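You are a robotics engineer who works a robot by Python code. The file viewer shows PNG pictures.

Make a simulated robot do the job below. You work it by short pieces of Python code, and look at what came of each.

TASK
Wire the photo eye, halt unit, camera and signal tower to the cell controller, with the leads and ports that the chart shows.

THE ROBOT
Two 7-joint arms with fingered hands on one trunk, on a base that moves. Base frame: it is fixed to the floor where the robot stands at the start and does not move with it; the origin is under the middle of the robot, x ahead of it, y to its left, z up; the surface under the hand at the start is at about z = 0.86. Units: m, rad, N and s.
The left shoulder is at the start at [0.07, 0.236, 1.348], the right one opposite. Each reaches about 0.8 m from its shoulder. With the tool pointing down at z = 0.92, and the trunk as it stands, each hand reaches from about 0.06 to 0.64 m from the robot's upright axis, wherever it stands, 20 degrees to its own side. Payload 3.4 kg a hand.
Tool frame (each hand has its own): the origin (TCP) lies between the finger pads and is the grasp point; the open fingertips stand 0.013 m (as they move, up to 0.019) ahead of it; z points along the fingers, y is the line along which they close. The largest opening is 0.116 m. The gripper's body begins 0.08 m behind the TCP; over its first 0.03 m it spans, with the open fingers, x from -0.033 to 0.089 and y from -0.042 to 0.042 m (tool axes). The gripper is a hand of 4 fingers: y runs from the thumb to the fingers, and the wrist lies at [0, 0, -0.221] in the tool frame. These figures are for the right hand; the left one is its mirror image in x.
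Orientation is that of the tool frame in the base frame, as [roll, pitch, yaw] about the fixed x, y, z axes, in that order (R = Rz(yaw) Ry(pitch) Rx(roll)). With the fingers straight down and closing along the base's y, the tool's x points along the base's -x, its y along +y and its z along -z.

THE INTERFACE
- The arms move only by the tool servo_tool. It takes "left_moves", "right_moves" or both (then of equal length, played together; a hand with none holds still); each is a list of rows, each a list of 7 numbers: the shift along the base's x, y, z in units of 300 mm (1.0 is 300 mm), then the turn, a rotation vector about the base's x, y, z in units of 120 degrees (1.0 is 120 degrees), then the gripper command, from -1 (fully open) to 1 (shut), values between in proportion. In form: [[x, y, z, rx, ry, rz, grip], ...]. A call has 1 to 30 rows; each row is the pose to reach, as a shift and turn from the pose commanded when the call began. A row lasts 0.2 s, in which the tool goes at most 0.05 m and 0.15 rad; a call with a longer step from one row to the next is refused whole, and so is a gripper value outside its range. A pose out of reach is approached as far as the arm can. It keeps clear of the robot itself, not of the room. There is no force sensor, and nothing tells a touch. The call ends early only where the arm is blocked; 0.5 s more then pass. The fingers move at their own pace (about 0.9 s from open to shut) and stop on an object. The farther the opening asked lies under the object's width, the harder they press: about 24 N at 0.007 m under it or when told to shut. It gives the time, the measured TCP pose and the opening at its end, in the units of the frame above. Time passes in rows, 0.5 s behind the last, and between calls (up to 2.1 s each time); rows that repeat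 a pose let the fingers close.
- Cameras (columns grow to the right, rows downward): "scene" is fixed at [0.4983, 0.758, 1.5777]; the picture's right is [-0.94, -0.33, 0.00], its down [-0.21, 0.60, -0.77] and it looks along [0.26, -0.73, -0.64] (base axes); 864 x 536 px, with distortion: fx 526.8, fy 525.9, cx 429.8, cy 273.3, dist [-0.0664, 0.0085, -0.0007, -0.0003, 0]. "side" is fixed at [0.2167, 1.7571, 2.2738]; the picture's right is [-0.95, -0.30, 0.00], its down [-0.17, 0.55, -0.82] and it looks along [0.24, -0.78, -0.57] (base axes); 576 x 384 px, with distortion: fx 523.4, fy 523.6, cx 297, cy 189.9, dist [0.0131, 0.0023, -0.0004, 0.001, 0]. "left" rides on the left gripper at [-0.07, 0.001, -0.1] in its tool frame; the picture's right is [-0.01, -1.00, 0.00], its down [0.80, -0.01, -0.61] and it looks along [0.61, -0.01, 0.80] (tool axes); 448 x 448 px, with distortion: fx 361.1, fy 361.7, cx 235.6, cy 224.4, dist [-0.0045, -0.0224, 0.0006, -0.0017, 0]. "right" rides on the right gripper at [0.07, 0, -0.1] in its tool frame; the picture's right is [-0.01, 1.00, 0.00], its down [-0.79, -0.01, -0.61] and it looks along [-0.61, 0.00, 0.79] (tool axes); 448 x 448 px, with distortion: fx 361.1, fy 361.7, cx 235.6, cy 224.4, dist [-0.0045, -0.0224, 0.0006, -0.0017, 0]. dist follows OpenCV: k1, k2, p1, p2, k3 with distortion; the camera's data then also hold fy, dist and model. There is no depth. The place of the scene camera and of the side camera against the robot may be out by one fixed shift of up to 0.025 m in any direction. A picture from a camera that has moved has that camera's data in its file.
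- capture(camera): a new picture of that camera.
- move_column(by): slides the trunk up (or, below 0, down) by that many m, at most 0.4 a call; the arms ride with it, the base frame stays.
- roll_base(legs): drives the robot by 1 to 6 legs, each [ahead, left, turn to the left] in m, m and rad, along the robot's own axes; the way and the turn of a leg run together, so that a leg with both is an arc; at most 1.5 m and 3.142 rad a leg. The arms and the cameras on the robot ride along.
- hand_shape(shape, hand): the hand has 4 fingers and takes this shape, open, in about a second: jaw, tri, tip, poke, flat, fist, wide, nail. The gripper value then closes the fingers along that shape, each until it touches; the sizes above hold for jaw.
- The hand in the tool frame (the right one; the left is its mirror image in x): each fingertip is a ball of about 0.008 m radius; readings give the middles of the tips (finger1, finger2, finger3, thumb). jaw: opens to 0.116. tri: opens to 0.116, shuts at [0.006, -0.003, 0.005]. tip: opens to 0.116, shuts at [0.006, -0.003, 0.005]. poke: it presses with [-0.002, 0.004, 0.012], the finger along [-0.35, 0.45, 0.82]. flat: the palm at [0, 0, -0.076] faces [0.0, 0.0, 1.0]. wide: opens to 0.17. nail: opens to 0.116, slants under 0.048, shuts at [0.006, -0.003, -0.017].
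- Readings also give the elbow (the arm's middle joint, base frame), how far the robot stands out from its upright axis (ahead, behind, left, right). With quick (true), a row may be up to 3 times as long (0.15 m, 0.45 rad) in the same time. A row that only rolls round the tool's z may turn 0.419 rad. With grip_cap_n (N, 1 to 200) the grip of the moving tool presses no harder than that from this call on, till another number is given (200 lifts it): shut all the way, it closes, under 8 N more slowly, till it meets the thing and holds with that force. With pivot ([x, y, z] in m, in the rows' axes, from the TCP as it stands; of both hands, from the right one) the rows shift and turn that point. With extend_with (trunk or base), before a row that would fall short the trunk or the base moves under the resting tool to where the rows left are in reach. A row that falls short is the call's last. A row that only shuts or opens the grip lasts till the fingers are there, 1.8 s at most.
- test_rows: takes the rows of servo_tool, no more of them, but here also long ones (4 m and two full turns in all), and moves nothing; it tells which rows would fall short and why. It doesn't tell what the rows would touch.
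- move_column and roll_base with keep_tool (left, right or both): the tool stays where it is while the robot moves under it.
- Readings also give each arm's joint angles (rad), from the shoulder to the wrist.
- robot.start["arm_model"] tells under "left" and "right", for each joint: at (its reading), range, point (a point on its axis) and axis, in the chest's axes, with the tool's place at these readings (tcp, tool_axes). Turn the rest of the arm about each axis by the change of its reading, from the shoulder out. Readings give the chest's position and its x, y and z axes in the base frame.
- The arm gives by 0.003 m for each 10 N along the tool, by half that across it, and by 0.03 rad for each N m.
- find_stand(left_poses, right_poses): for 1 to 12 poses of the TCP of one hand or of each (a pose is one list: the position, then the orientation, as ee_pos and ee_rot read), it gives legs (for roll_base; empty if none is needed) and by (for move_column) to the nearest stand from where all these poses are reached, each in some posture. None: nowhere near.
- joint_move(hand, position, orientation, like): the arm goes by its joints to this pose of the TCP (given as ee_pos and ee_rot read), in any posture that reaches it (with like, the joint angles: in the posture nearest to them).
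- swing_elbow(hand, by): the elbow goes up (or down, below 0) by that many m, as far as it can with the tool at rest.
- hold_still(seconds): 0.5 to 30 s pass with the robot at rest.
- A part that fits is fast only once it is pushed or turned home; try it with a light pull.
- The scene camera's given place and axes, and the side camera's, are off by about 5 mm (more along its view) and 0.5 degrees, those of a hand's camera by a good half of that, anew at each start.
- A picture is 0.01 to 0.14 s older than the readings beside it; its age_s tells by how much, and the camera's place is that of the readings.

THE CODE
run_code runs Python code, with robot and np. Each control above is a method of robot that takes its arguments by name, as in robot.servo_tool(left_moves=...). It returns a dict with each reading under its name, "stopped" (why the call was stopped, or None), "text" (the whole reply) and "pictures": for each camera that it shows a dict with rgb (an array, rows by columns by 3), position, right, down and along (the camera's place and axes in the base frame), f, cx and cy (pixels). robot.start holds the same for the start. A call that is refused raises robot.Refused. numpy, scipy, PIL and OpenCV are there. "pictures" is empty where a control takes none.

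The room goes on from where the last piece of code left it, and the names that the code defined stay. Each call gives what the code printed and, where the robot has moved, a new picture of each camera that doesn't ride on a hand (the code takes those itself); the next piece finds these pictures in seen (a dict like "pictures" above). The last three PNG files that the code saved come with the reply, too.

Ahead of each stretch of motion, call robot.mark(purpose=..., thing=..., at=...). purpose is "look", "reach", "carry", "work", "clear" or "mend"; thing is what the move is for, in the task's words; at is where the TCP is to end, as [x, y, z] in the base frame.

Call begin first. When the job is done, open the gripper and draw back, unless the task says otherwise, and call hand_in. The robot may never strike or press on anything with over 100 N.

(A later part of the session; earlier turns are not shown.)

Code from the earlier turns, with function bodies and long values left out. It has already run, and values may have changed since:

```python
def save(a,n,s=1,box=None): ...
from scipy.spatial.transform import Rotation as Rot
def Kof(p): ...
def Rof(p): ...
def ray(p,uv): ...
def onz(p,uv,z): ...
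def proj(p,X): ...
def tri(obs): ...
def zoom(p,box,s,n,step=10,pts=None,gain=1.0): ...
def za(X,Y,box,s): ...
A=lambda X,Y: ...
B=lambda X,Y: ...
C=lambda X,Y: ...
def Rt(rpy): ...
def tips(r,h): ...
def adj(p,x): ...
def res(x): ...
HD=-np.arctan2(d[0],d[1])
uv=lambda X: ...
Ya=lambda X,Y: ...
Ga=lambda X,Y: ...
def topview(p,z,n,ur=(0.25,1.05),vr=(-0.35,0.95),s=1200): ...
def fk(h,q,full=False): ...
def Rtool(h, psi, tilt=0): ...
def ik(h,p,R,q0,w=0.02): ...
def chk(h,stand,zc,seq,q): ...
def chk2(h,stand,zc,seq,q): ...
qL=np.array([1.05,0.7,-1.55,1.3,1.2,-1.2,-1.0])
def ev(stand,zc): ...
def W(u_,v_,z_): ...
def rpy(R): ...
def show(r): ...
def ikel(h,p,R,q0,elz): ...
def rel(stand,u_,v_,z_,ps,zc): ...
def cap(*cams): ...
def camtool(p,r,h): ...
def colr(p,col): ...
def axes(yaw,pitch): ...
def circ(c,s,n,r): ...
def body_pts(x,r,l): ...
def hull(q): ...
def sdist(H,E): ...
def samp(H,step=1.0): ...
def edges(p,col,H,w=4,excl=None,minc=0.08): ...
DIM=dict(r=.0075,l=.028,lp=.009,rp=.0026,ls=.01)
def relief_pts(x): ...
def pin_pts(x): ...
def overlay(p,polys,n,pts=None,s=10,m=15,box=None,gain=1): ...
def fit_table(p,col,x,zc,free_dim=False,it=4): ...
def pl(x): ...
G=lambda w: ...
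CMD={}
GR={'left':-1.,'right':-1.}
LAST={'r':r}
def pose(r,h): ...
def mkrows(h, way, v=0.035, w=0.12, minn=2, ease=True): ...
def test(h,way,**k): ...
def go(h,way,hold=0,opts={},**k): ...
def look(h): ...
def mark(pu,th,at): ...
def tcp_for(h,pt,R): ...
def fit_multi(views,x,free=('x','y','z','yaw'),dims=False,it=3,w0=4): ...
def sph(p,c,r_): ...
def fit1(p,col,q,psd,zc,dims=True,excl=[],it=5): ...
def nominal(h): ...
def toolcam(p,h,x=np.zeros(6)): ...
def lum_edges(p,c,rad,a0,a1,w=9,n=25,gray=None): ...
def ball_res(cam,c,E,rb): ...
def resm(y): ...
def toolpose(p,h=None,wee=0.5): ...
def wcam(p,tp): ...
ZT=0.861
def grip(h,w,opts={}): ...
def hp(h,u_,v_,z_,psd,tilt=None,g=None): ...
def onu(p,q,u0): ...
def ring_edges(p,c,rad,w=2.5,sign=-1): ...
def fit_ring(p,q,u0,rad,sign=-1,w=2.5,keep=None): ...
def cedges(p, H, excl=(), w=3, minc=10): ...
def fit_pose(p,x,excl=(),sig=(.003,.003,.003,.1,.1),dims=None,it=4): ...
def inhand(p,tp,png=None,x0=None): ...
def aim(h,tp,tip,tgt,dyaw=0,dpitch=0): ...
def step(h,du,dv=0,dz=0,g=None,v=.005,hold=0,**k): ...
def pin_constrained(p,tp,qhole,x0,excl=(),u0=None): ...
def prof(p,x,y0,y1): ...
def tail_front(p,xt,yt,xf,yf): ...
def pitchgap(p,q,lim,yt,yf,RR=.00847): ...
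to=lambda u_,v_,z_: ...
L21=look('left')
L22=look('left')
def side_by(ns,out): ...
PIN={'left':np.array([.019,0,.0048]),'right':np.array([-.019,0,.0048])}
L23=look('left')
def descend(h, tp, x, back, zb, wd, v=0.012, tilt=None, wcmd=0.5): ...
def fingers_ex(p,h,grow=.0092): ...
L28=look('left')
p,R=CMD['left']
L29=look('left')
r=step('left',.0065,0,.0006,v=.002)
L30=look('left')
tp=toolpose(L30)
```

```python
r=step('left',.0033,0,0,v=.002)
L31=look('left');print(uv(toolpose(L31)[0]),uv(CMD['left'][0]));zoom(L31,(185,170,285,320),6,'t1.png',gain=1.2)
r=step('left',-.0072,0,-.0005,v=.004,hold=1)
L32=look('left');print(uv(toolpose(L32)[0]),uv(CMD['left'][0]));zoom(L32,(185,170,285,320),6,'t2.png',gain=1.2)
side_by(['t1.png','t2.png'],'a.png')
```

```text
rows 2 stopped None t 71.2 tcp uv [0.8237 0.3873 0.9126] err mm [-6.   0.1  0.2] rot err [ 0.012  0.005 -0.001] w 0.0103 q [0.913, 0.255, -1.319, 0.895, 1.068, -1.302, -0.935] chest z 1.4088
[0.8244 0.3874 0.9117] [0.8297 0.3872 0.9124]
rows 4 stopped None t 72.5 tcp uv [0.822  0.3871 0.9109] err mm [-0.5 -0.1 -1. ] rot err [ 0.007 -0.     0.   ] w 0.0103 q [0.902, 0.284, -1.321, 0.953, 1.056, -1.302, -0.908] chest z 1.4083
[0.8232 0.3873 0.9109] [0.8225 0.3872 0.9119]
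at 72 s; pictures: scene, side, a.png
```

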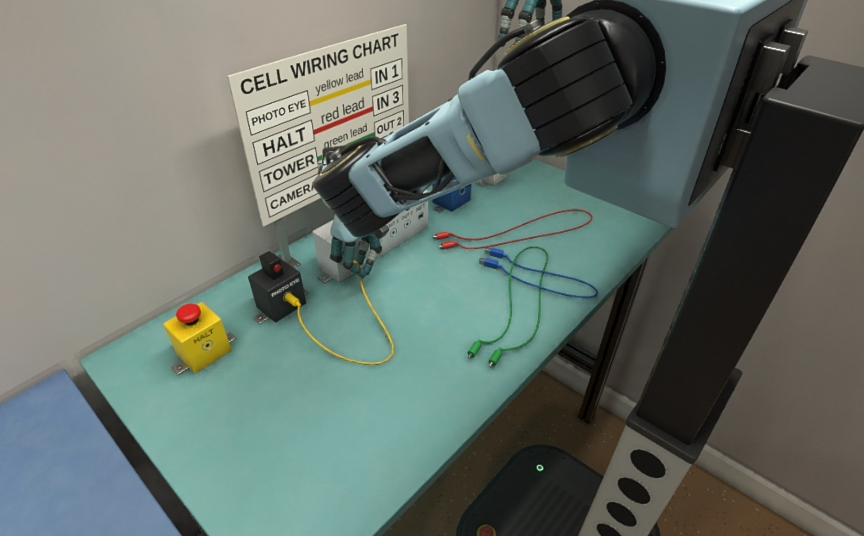

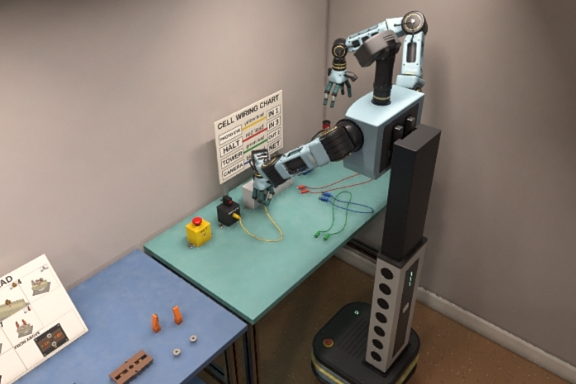

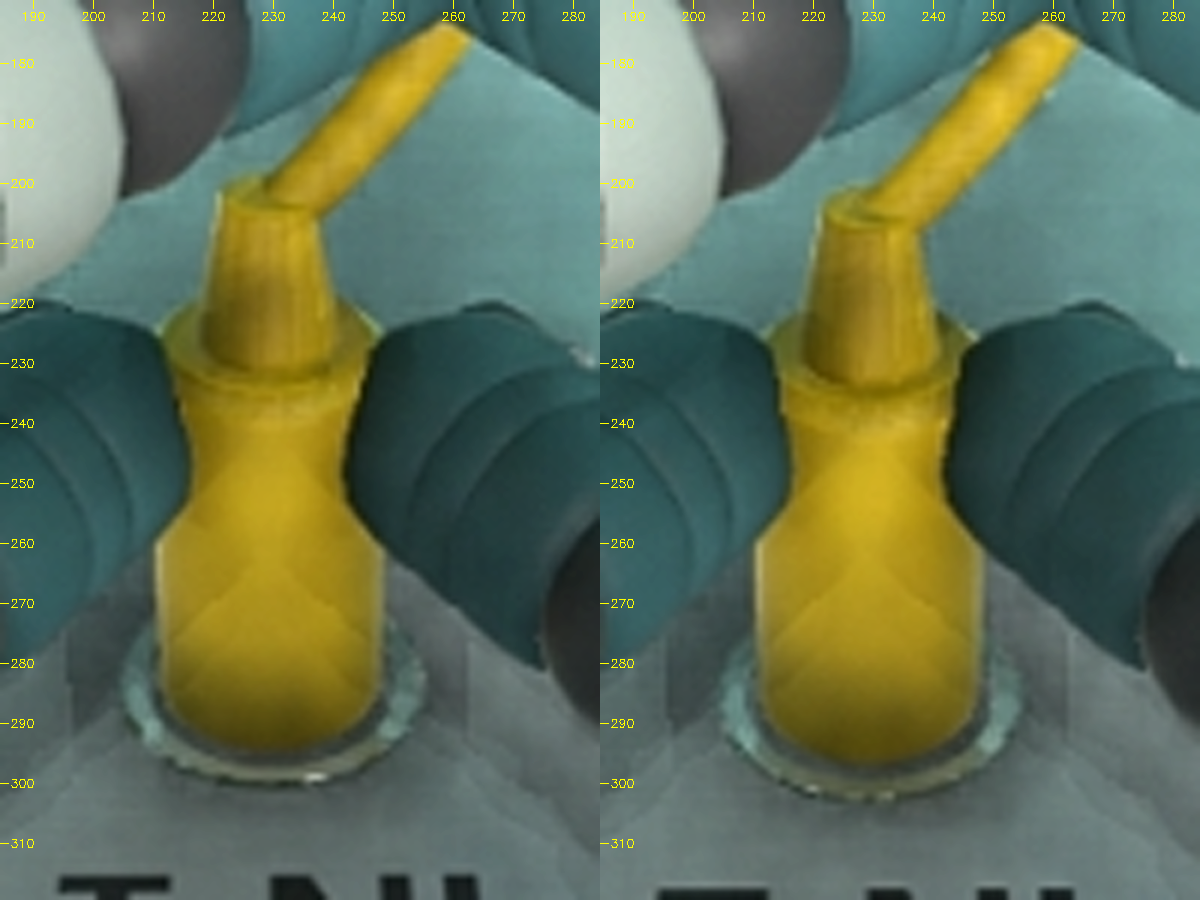

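```python
p,R=CMD['left'];mark('clear','yellow lead',p+W(-.012,0,.03))
r=grip('left',.022)
L33=look('left');zoom(L33,(185,170,285,320),6,'a.png',gain=1.2)
def seat(p,xc,y0,y1):
    g=p['rgb'].astype(float);ys=np.arange(y0,y1+.01,1.);v=np.array([g[int(y0):int(y1)+1,int(xc)+dx] for dx in(-1,0,1,2)]).mean(0)
    print(p['id'],' '.join('%d:%d/%d/%d'%(y,*c) for y,c in zip(ys,v)))
for p_ in(L30,L31,L32,L33):seat(p_,229,291,306)
for p_ in(L21,L22,L23):seat(p_,238,289,304)
```

```text
stopped None t 73.6 w 0.0229 [[-0.0187, 0.0185, 0.0048], [0.0186, 0.0205, 0.0047], [0.019, -0.0187, 0.0046], [-0.0183, -0.0183, 0.0045]]
40 291:80/69/14 292:77/68/14 293:75/66/14 294:72/63/15 295:66/60/22 296:56/55/32 297:46/48/38 298:48/53/46 299:64/69/59 300:82/87/73 301:85/91/76 302:46/53/42 303:50/59/53 304:73/83/79 305:70/80/77 306:69/80/78
41 291:67/60/11 292:63/56/10 293:61/54/13 294:55/51/21 295:49/50/35 296:44/47/40 297:54/58/50 298:78/83/70 299:82/88/75 300:45/53/43 301:47/56/49 302:66/75/71 303:67/76/74 304:65/74/72 305:66/75/73 306:70/79/78
42 291:77/68/13 292:74/66/11 293:73/65/11 294:71/63/10 295:69/61/13 296:63/59/22 297:54/54/32 298:51/54/44 299:51/57/47 300:64/70/54 301:68/74/54 302:69/76/59 303:56/64/53 304:59/68/62 305:62/71/68 306:66/76/73
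43 291:81/70/15 292:76/66/14 293:74/64/14 294:72/62/14 295:69/60/13 296:66/58/13 297:62/57/20 298:54/53/31 299:45/48/39 300:47/52/48 301:47/52/45 302:79/84/71 303:80/85/71 304:112/117/106 305:75/82/76 306:63/73/70
31 289:71/58/8 290:66/54/8 291:62/51/9 292:59/50/18 293:22/18/0 294:5/5/0 295:15/16/1 296:80/82/60 297:79/81/57 298:79/81/62 299:26/28/17 300:12/14/9 301:16/18/14 302:16/18/15 303:15/18/15 304:15/18/15
32 289:62/51/10 290:56/46/8 291:52/43/7 292:49/41/7 293:48/40/10 294:39/34/13 295:10/9/0 296:12/13/3 297:46/49/31 298:78/83/59 299:93/97/75 300:71/76/62 301:12/16/9 302:15/18/15 303:17/20/18 304:17/20/18
33 289:83/68/10 290:77/63/9 291:71/58/8 292:67/56/11 293:63/55/22 294:18/15/0 295:9/9/0 296:25/28/11 297:87/90/67 298:85/89/66 299:55/60/44 300:9/14/7 301:18/22/19 302:20/23/21 303:20/22/20 304:21/24/22
at 74 s; pictures: scene, side, a.png
```

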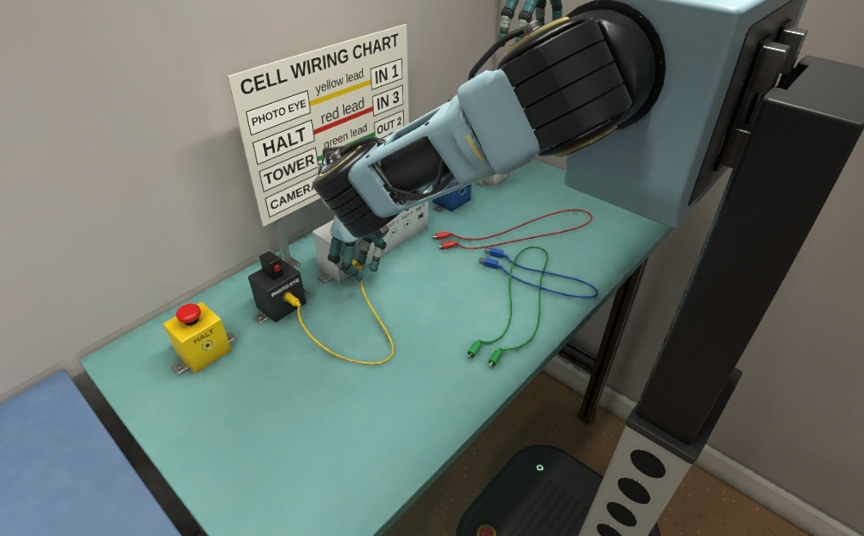

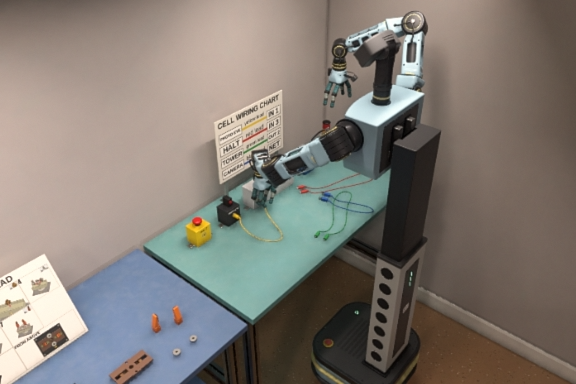

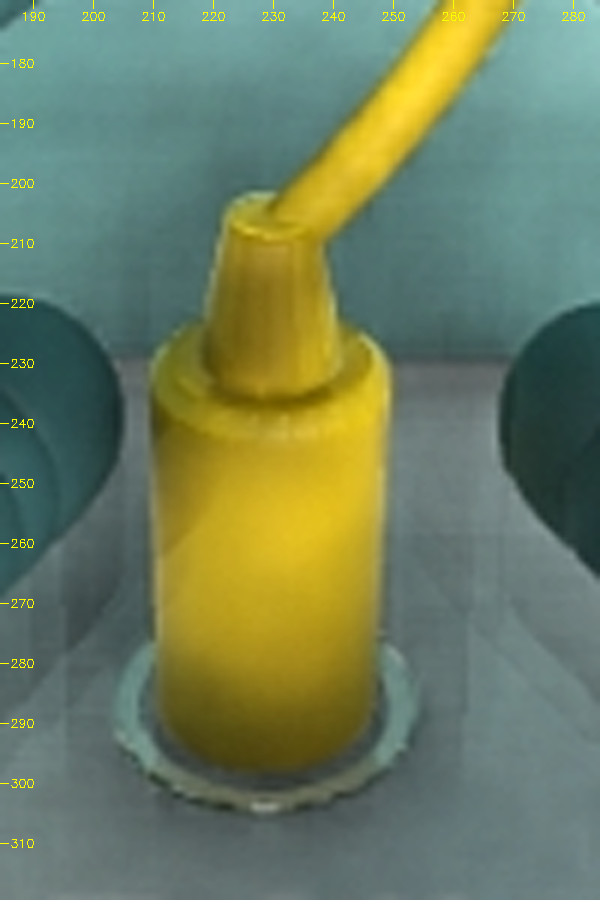

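```python
r=LAST['r'];show(r)
def chestT(r): return np.array(r['chest position']),np.array(r['chest axes']).T
def ikw(h,p,R,q0,r=None,dz=0):
    c,Rc=chestT(r or LAST['r']);return ik(h,Rc.T@(p-c-[0,0,dz]),Rc.T@R,np.array(q0))
c,Rc=chestT(r);print('fk check',uv(c+Rc@fk('right',np.array(r['right_joint angles']))[0]),uv(np.array(r['right_ee_pos'])))
pR,RR_,_=hp('right',.72,-.04,1.10,35)
q,e,er,el=ikw('right',pR,RR_,[0.9,0.7,-1.25,1.6,-2.1,1.35,1.9]);print(q,e,er,uv(c+Rc@el));qRready=q
qa=np.array(r['right_joint angles'])
for t in np.linspace(0,1,9):
    a,b,pts=fk('right',qa+(q-qa)*t,True);print(uv(c+Rc@a),uv(c+Rc@pts[3]),uv(b[:,2]@Rc.T).round(2))
for dz in(-.1,-.12,-.15):
    for n,a in[('r2',(.771,.163,.868,60)),('r2up',(.771,.163,.91,60)),('HALT',(.845,.703,.905,0))]:
        p_,R_,_=hp('left',*a);q,e,er,el=ikw('left',p_,R_,qL,dz=dz);print(dz,n,q.round(2),round(e,4),round(er,3))
```

```text
stopped: None t 73.6
  left_ee_pos [0.9069, 0.048, 0.9105]
  left_ee_rot [-3.135, 0.074, -0.385]
  left_gripper_width 0.0229
  left_shape jaw
  left_fingertips [[-0.0187, 0.0185, 0.0048], [0.0186, 0.0205, 0.0047], [0.019, -0.0187, 0.0046], [-0.0183, -0.0183, 0.0045]]
  left_joint angles [0.902, 0.284, -1.321, 0.955, 1.056, -1.302, -0.906]
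  left_elbow [0.7624, 0.2771, 1.2449]
  right_ee_pos [0.6718, -0.2624, 1.2985]
  right_ee_rot [3.139, -0.001, 2.761]
  right_gripper_width 0.1156
  right_shape jaw
  right_fingertips [[0.0183, 0.0658, 0.0055], [-0.0189, 0.0666, 0.0048], [-0.0192, -0.0659, 0.0041], [0.0187, -0.0662, 0.0046]]
  right_joint angles [-0.225, 2.557, 0.3, 2.047, -0.693, 1.136, 2.117]
  right_elbow [0.3846, -0.2923, 1.6308]
  left joints allow a turn about the tool's z of [2.094, -4.363]
  trunk travel left (down, up) [-0.916, 0.024]
  robot x, y, heading [0.3879, 0.1156, -0.379]
  stands out [0.576, 0.263, 0.358, 0.454]
  chest position [0.3914, 0.1164, 1.4083]
fk check [0.7174 0.0107 1.3   ] [0.7211 0.0111 1.2985]
[ 0.9487  1.2664 -1.1489  2.0616 -1.7992  1.5686  1.7301] 1.6316152727363865e-05 0.0002334765387783584 [ 0.4812 -0.2324  1.3555]
[0.7174 0.0107 1.3   ] [ 0.4654 -0.1234  1.6291] [ 0.  0. -1.]
[ 0.7158 -0.0598  1.3046] [ 0.4313 -0.1628  1.6086] [ 0.05 -0.   -1.  ]
[ 0.7036 -0.113   1.2908] [ 0.4043 -0.1964  1.5769] [ 0.06  0.01 -1.  ]
[ 0.6894 -0.1449  1.2619] [ 0.3877 -0.223   1.5369] [ 0.04  0.04 -1.  ]
[ 0.6794 -0.1549  1.2241] [ 0.3835 -0.2416  1.4926] [ 0.02  0.07 -1.  ]
[ 0.6764 -0.1454  1.1846] [ 0.3922 -0.2519  1.4483] [-0.02  0.09 -1.  ]
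[ 0.6806 -0.1211  1.1495] [ 0.4129 -0.2535  1.4084] [-0.06  0.08 -1.  ]
[ 0.6905 -0.0876  1.1227] [ 0.4437 -0.2469  1.3765] [-0.07  0.04 -1.  ]
[ 0.7048 -0.0507  1.1061] [ 0.4812 -0.2324  1.3555] [-0.06 -0.04 -1.  ]
-0.1 r2 [ 1.01 -0.22 -1.46  0.82  1.07 -1.33  0.53] 0.0 0.001
-0.1 r2up [ 1.06 -0.17 -1.43  0.97  1.09 -1.43  0.59] 0.0 0.001
-0.1 HALT [ 1.12  0.92 -1.41  1.    1.45 -1.32 -1.5 ] 0.0 0.001
-0.12 r2 [ 1.03 -0.19 -1.45  0.9   1.08 -1.38  0.56] 0.0 0.001
-0.12 r2up [ 1.09 -0.15 -1.42  1.02  1.11 -1.47  0.62] 0.0 0.001
-0.12 HALT [ 1.15  0.95 -1.41  1.05  1.46 -1.36 -1.48] 0.0 0.001
-0.15 r2 [ 1.08 -0.16 -1.43  0.99  1.1  -1.44  0.6 ] 0.0 0.001
-0.15 r2up [ 1.14 -0.13 -1.4   1.09  1.15 -1.52  0.65] 0.0 0.001
-0.15 HALT [ 1.2   1.   -1.4   1.12  1.46 -1.43 -1.46] 0.0 0.0
at 74 s; pictures: none, as the robot has not moved
```

```python
p,R=CMD['left']
way=[(p+W(-.008,0,.025),R,None),hp('left',.79,.30,.95,22,g=G(.021))]
mark('clear','yellow lead',way[-1][0])
r=go('left',way)
pR,RR_,_=hp('right',.72,-.07,1.10,35)
q,e,er,el=ikw('right',pR,RR_,qRready)
mark('reach','red lead',pR)
try:
    r=robot.joint_move(hand='right',position=[float(a) for a in pR],orientation=[float(a) for a in rpy(RR_)],like=[float(a) for a in q]);LAST['r']=r
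    print(r['stopped'],uv(np.array(r['right_ee_pos'])),r['right_joint angles'])
    Rv1=look('right')
    mark('reach','red lead',CMD['left'][0])
    r=robot.move_column(by=-0.13,keep_tool='left');LAST['r']=r;show(r)
except robot.Refused as ex: print('refused',ex)
Rv2=look('right');L34=look('left');S34=cap('scene');save(L34['rgb'],'a.png',2);save(Rv2['rgb'],'b.png',2)
print(uv(toolpose(L34)[0]),uv(CMD['left'][0]))
```

```text
rows 5 stopped None t 75.2 tcp uv [0.7713 0.2934 0.9576] err mm [-1.4  0.4  1.5] rot err [ 0.012 -0.001 -0.001] w 0.0219 q [0.871, 0.237, -1.311, 1.253, 0.97, -1.447, -0.227] chest z 1.4097
None [ 0.7046 -0.0805  1.1048] [0.923, 1.346, -1.134, 2.049, -1.78, 1.527, 1.649]
stopped: None t 80.8
  left_ee_pos [0.825, -0.0202, 0.9581]
  left_ee_rot [-3.132, 0.069, -0.004]
  left_gripper_width 0.0219
  left_shape jaw
  left_fingertips [[-0.0187, 0.0185, 0.0048], [0.0196, 0.0187, 0.0051], [0.019, -0.0183, 0.0043], [-0.019, -0.0197, 0.005]]
  left_joint angles [1.04, 0.319, -1.211, 1.538, 1.126, -1.723, -0.096]
  left_elbow [0.7844, 0.2792, 1.1504]
  right_ee_pos [0.6224, -0.3405, 0.9775]
  right_ee_rot [3.141, -0.067, -2.918]
  right_gripper_width 0.1156
  right_shape jaw
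  right_fingertips [[0.0183, 0.0658, 0.0055], [-0.0189, 0.0666, 0.0048], [-0.0192, -0.0659, 0.0041], [0.0187, -0.0662, 0.0046]]
  right_joint angles [0.922, 1.349, -1.124, 2.053, -1.775, 1.534, 1.648]
  right_elbow [0.3383, -0.3987, 1.239]
  trunk travel left (down, up) [-0.786, 0.154]
  robot x, y, heading [0.3879, 0.1156, -0.379]
  stands out [0.522, 0.263, 0.366, 0.567]
  chest position [0.392, 0.1159, 1.2787]
[0.7724 0.2937 0.9574] [0.7727 0.293  0.9561]
at 81 s; pictures: scene, side, a.png, b.png
```

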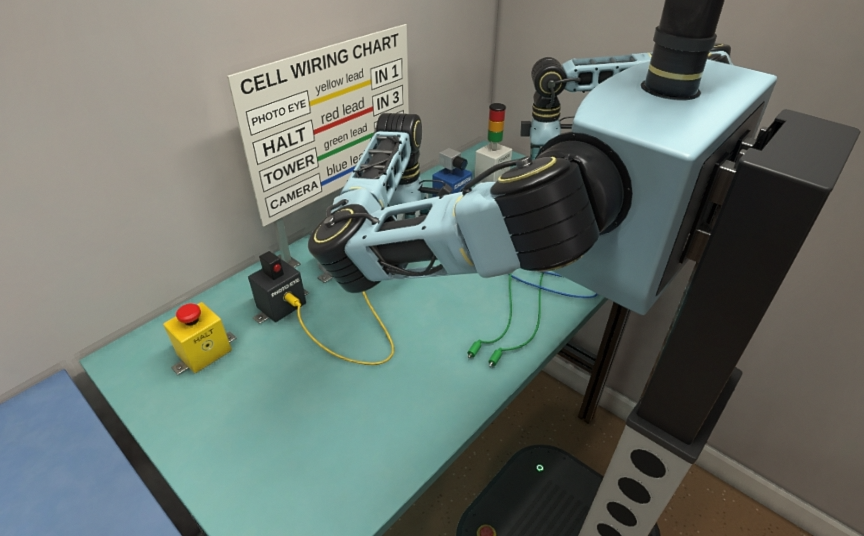

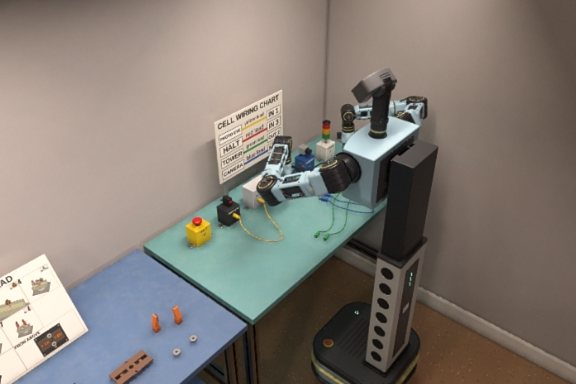

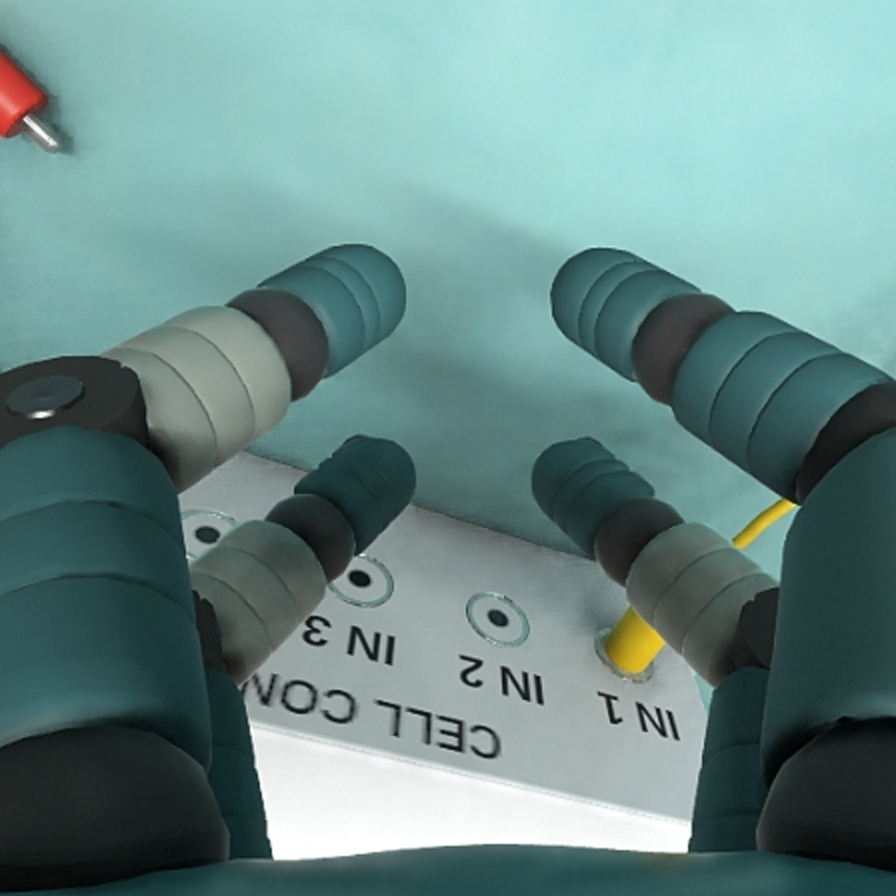

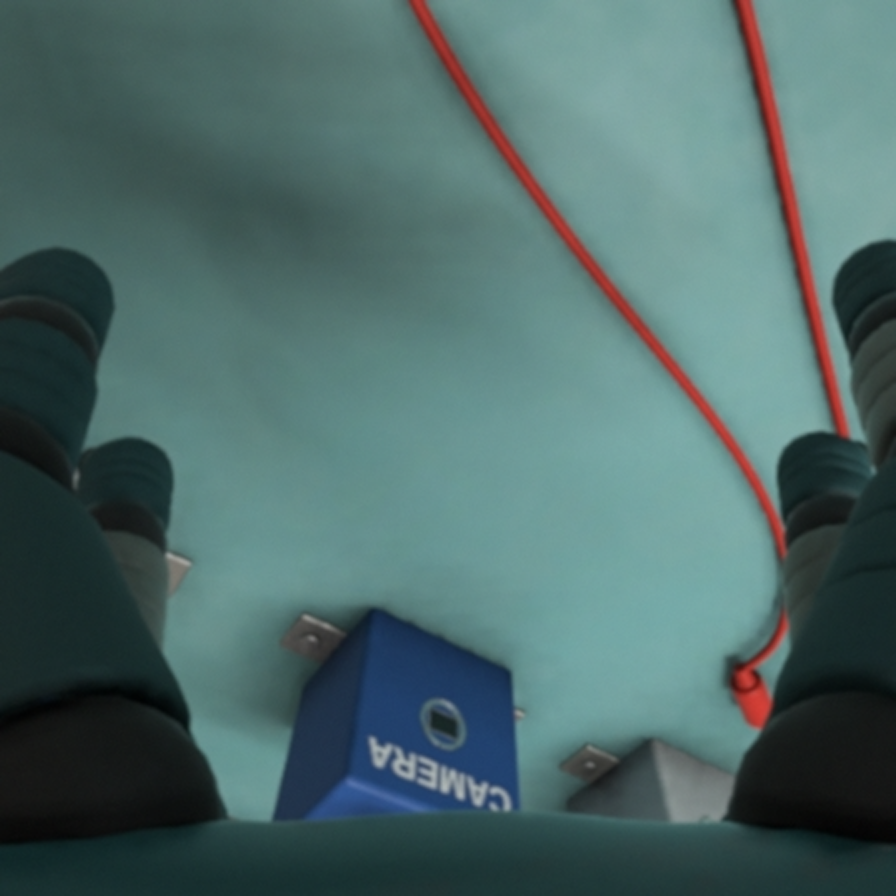

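```python
CMD['right']=pose(LAST['r'],'right')
w=wcam(L34,toolpose(L34));tipr2=onz(w,(28.5,73.5),.8685);print(uv(tipr2), uv(onz(w,(12,58),.8685)))
f=axes(np.radians(61)+HD,0)[0];r2=tipr2-f*.0222;print(uv(r2))
g=uv(r2-.0063*f)
way=[hp('left',.775,.21,.935,48),hp('left',g[0],g[1],.895,61)]
test('left',way);mark('reach','red lead',way[-1][0])
r=go('left',way,hold=1)
L35=look('left');save(L35['rgb'],'a.png',2)
tp=toolpose(L35);w=wcam(L35,tp);x,r_,l_,E,e=fit1(w,'r',proj(w,r2),61,.8685);print(pl(x),r_,l_,e,len(E));print(uv(tp[0]),uv(CMD['left'][0]))
overlay(w,[hull(proj(w,body_pts(x,DIM['r'],DIM['l'])))],'b.png',E,s=6,m=50)
```

```text
[0.7882 0.1885 0.8685] [0.7837 0.1802 0.8685]
[0.7774 0.1691 0.8685]
7 every row is in reach
left fingertips at the last pose, as now bent (base frame): [[0.76, -0.179, 0.898], [0.79, -0.155, 0.895], [0.767, -0.126, 0.895], [0.737, -0.148, 0.898]]
rows 8 stopped None t 82.9 tcp uv [0.7638 0.1475 0.9008] err mm [-1.5  0.2 -0.3] rot err [0.005 0.004 0.002] w 0.0222 q [0.969, -0.175, -1.237, 1.023, 0.902, -1.555, 0.576] chest z 1.2788
[ 0.7773  0.1697  0.8685 60.3552  0.    ] 0.007075135132381744 0.026441511674482436 0.19030733153331575 147
[0.7642 0.1484 0.9009] [0.7654 0.1473 0.9011]
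at 83 s; pictures: scene, side, a.png, b.png
```

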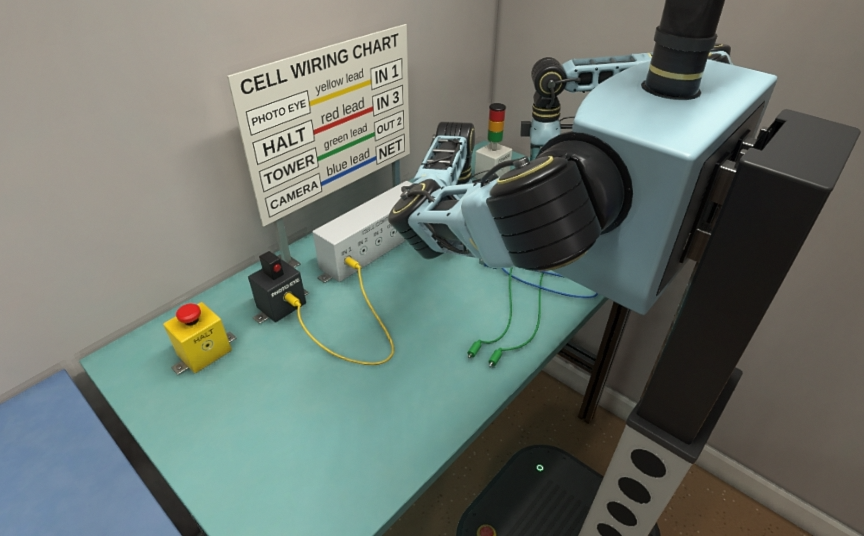

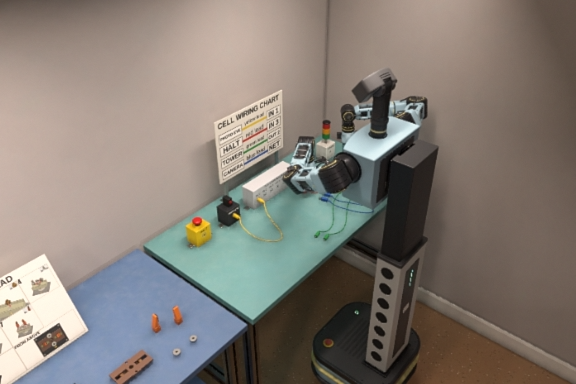

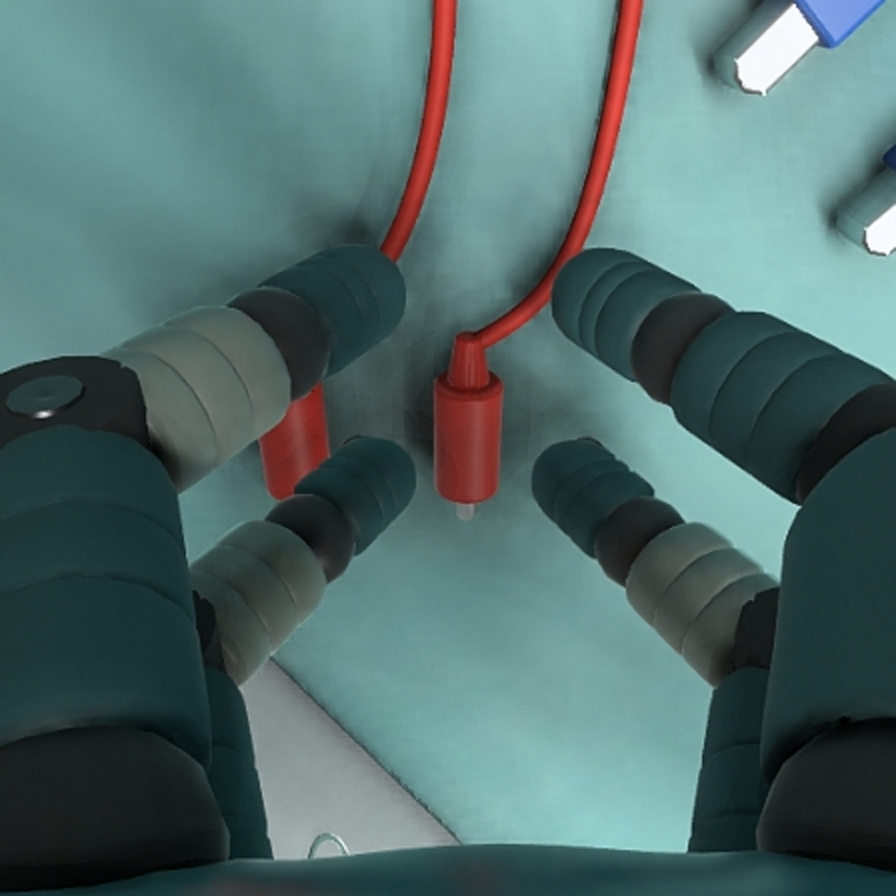

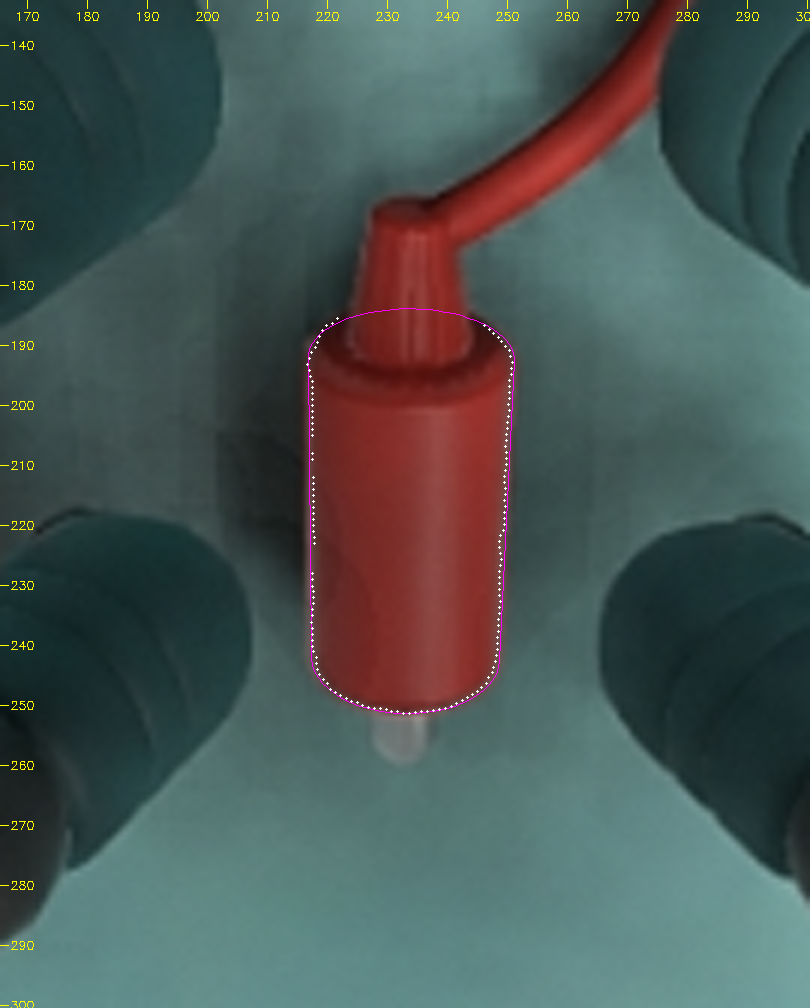

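```python
r=descend('left',tp,x,.0058,.8684,.021,wcmd=1)
L36=look('left');tp=toolpose(L36);print(uv(tp[0]),uv(CMD['left'][0]),'ball',uv(tp[0]+tp[1]@PIN['left']));zoom(L36,(170,130,310,310),5,'a.png',gain=1.5)
w=wcam(L36,tp);x,r_,l_,E,e=fit1(w,'r',proj(w,x[:3]),60.4,.8685);print(pl(x),r_,l_,e,len(E),'in tool',tp[1].T@(x[:3]-tp[0]))
```

```text
rows 4 stopped None t 83.9 tcp uv [0.7649 0.1475 0.8768] err mm [-1.4  0.1  2. ] rot err [0.007 0.002 0.002] w 0.0222 q [0.942, -0.199, -1.253, 0.941, 0.885, -1.492, 0.532] chest z 1.2782
[0.7651 0.1476 0.8758] [0.7664 0.1474 0.8748] ball [0.7742 0.1638 0.8697]
[ 0.7762  0.169   0.8685 60.2255  0.    ] 0.0071397722446577255 0.026397657198046355 0.35028388196621607 171 in tool [ 0.0246 -0.0008  0.0056]
at 84 s; pictures: scene, side, a.png
```

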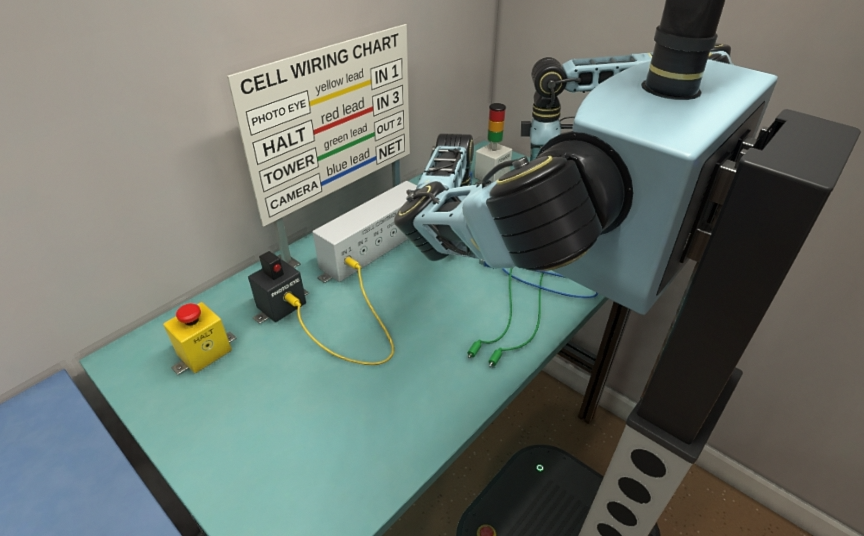

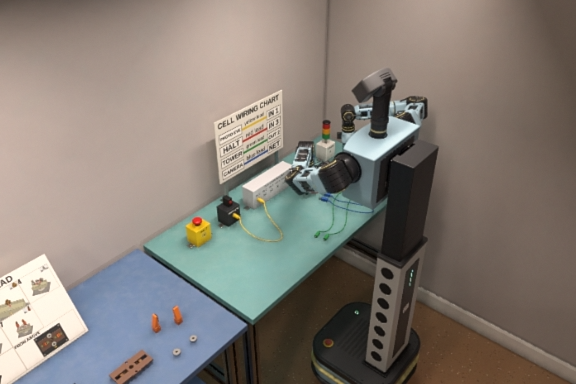

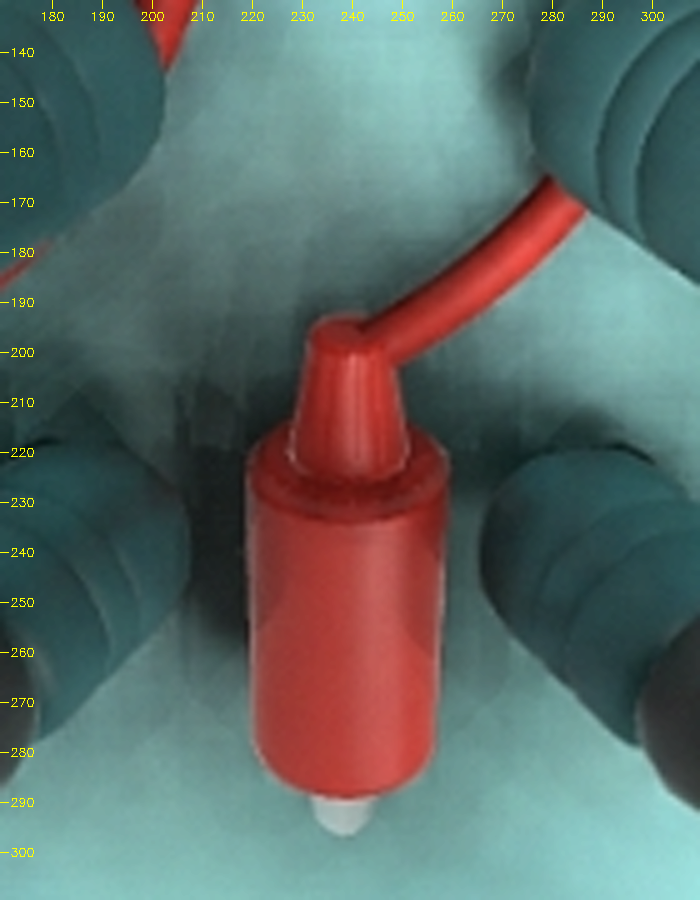

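```python
r=grip('left',0.)
L37=look('left');tp37=toolpose(L37);print(uv(tp37[0]),uv(CMD['left'][0]),'ball',uv(tp37[0]+tp37[1]@PIN['left']));zoom(L37,(170,130,310,310),5,'a.png',gain=1.5)
```

```text
stopped None t 84.7 w 0.0051 [[-0.019, 0.0094, 0.0052], [0.0197, 0.0142, 0.0054], [0.019, -0.0139, 0.0057], [-0.0181, -0.0089, 0.0046]]
[0.7654 0.1479 0.8758] [0.7664 0.1474 0.8748] ball [0.7746 0.1641 0.8698]
at 85 s; pictures: scene, side, a.png
```

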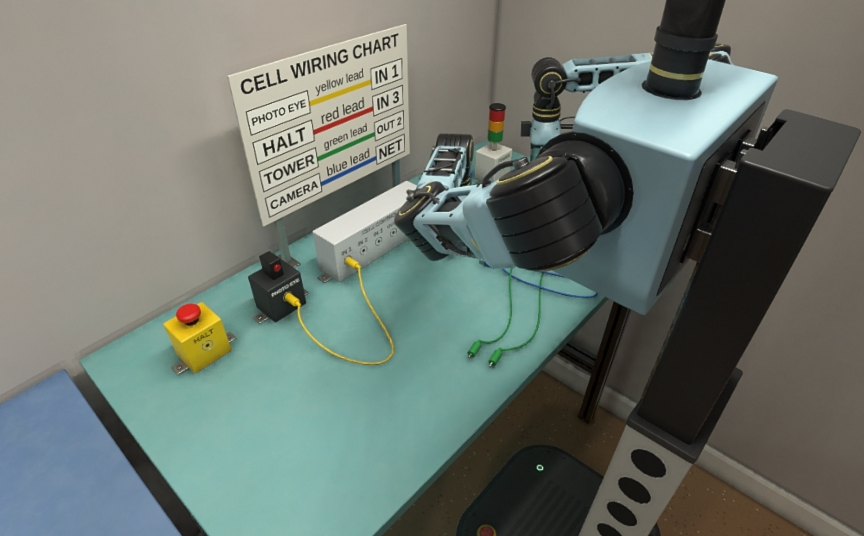

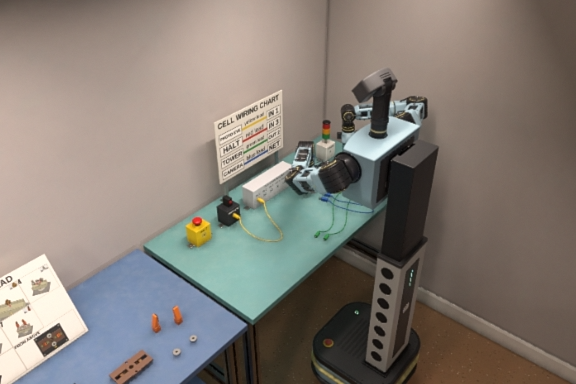

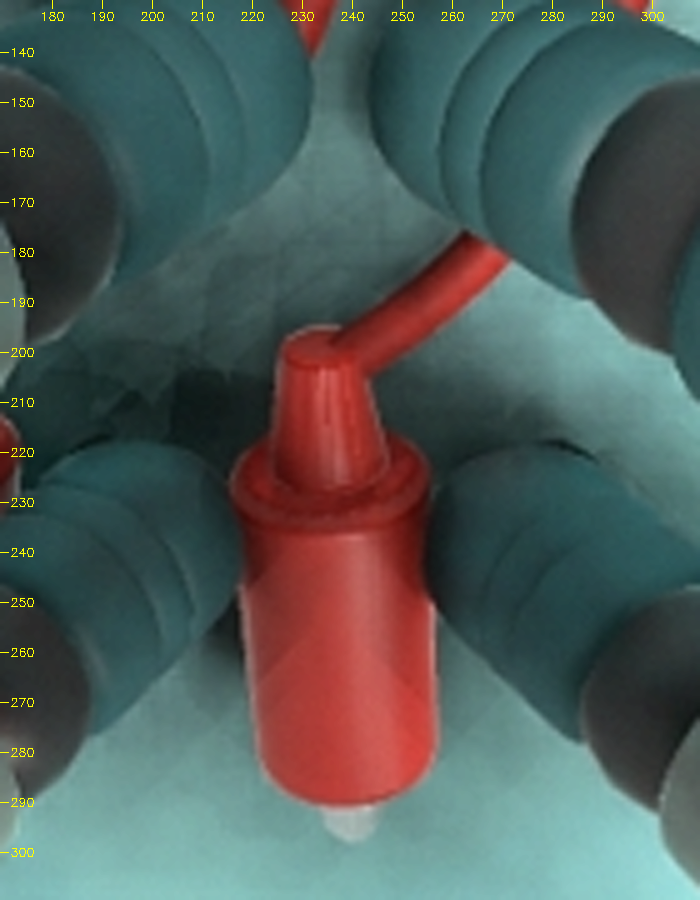

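```python
def go(h,way,hold=0,pre=0,opts={},**k):
    rows=mkrows(h,way,**k);rows=[[0,0,0,0,0,0,GR[h]]]*pre+rows+[rows[-1]]*hold
    r=robot.servo_tool(**{h+'_moves':rows},**opts);LAST['r']=r
    CMD[h]=(np.array(way[-1][0]),way[-1][1]);GR[h]=rows[-1][6]
    p,R=pose(r,h);print('rows',len(rows),'stopped',r['stopped'],'t',r['clock'],'tcp uv',uv(p),'err mm',(uv(p-CMD[h][0])*1000).round(1),'rot err',Rot.from_matrix(R@CMD[h][1].T).as_rotvec().round(3),'w',r[h+'_gripper_width'],'q',r[h+'_joint angles'],'chest z',r['chest position'][2])
    return r
p0,R0=CMD['left']
way=[(p0+[0,0,.025],R0,None),hp('left',.785,.25,.955,48),hp('left',.78,.45,.975,24),hp('left',.785,.64,.945,5),hp('left',.812,.704,.905,0)]
test('left',way,v=.04)
mark('carry','red lead',way[-1][0])
r=go('left',way,hold=1,pre=3,v=.04);print(r['left_fingertips'])
L38=look('left');save(L38['rgb'],'a.png',2);zoom(L38,(170,170,310,380),5,'b.png',gain=1.3)
```

```text
18 every row is in reach
left fingertips at the last pose, as now bent (base frame): [[0.979, 0.354, 0.906], [1.013, 0.335, 0.906], [1.022, 0.357, 0.905], [0.984, 0.363, 0.908]]
rows 22 stopped None t 90.3 tcp uv [0.7917 0.7065 0.9113] err mm [-1.7  2.5  0.2] rot err [0.004 0.004 0.002] w 0.0001 q [0.862, 1.082, -1.025, 1.306, 1.302, -1.468, -1.415] chest z 1.2803
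[[-0.0195, 0.0066, 0.0073], [0.0192, 0.0114, 0.0044], [0.0182, -0.0116, 0.0037], [-0.018, -0.0015, 0.0049]]
at 90 s; pictures: scene, side, a.png, b.png
```

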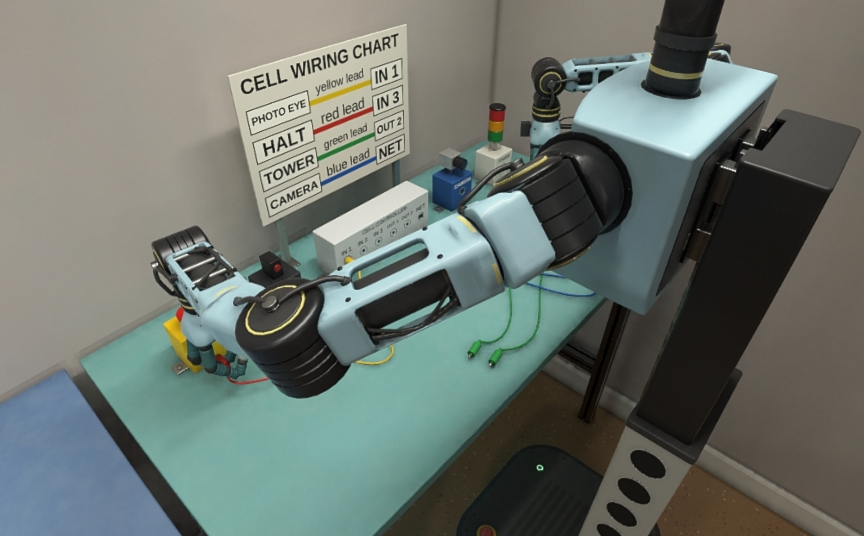

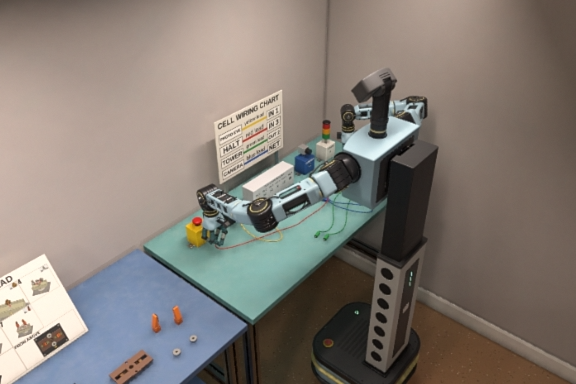

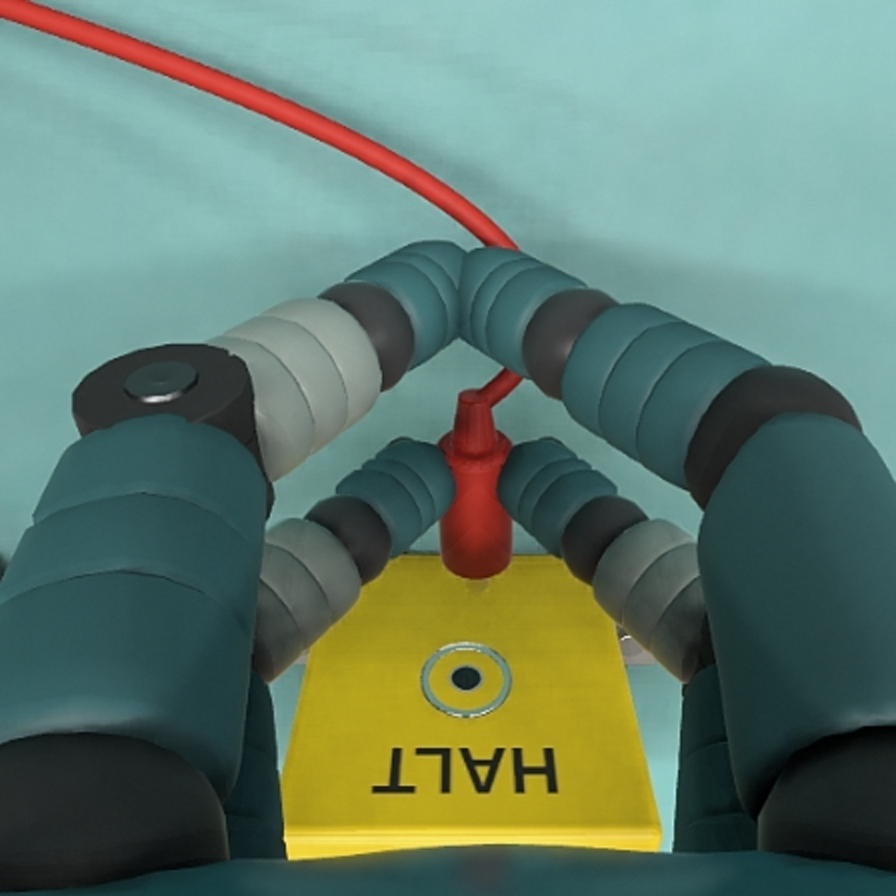

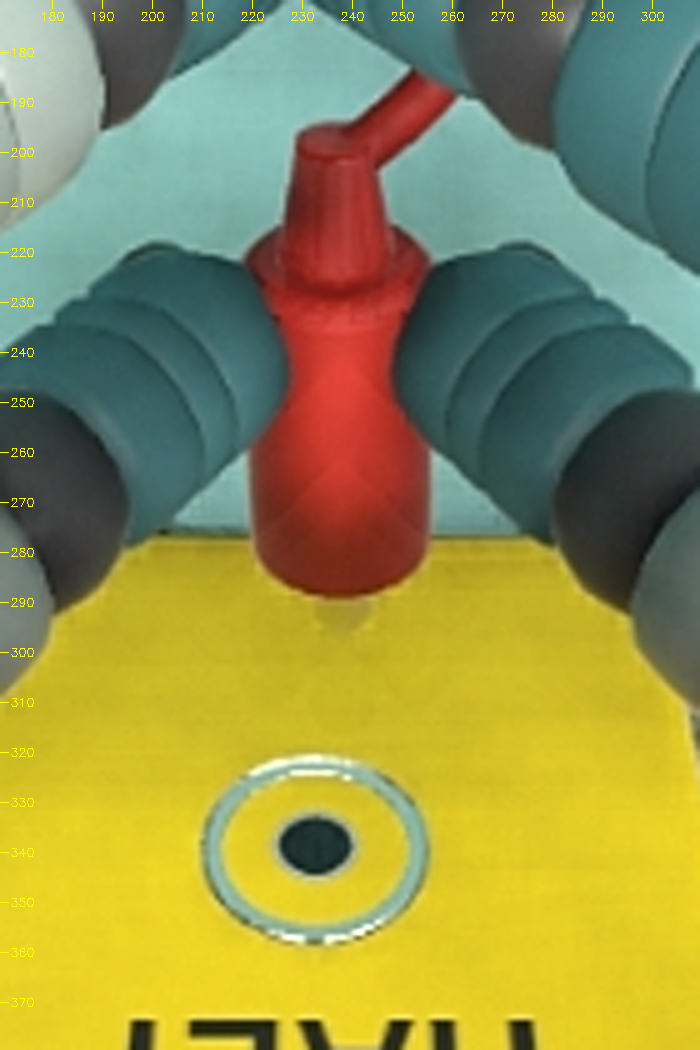

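```python
def port_round(p,q,xs,yb,u0=None):
    tp=toolpose(p);w=wcam(p,tp)
    if u0 is None:
        b=[uv(onz(w,(x_,prof(p,x_,yb-4,yb+4)),ZT)) for x_ in xs];print('foot',b);u0=np.mean([a[0] for a in b])
    c,rr,E,e=fit_ring(w,q,u0,.0032,1,1.5);print('port',uv(c),round(rr,5));return c
tp=toolpose(L38);w=wcam(L38,tp);print(uv(tp[0]),uv(CMD['left'][0]))
c=port_round(L38,(232.6,339),(210,268),276.5)
x38,tip38=inhand(L38,tp,'a.png',x0=np.r_[tp[0]+tp[1]@[.0253,0,.0068],HD,0])
x37,tip37=inhand(L37,tp37,None,x0=np.r_[tp37[0]+tp37[1]@[.0253,0,.0056],np.radians(64)+HD,0])
```

```text
[0.7922 0.7064 0.9112] [0.7934 0.704  0.9111]
foot [array([0.8659, 0.6922, 0.861 ]), array([0.8678, 0.7249, 0.861 ])]
port [0.8668 0.7051 0.9043] 0.00325
plug [ 0.818   0.7066  0.9019  1.8557 -0.3526] fit 0.23 83 centre in tool mm [26.4 -0.1  7.4] tip [0.8402 0.7073 0.9018]
plug [ 0.7769  0.1684  0.8706 64.5633 -4.3892] fit 0.31 103 centre in tool mm [23.8 -0.1  3.6] tip [0.7864 0.1884 0.8689]
at 90 s; pictures: a.png
```

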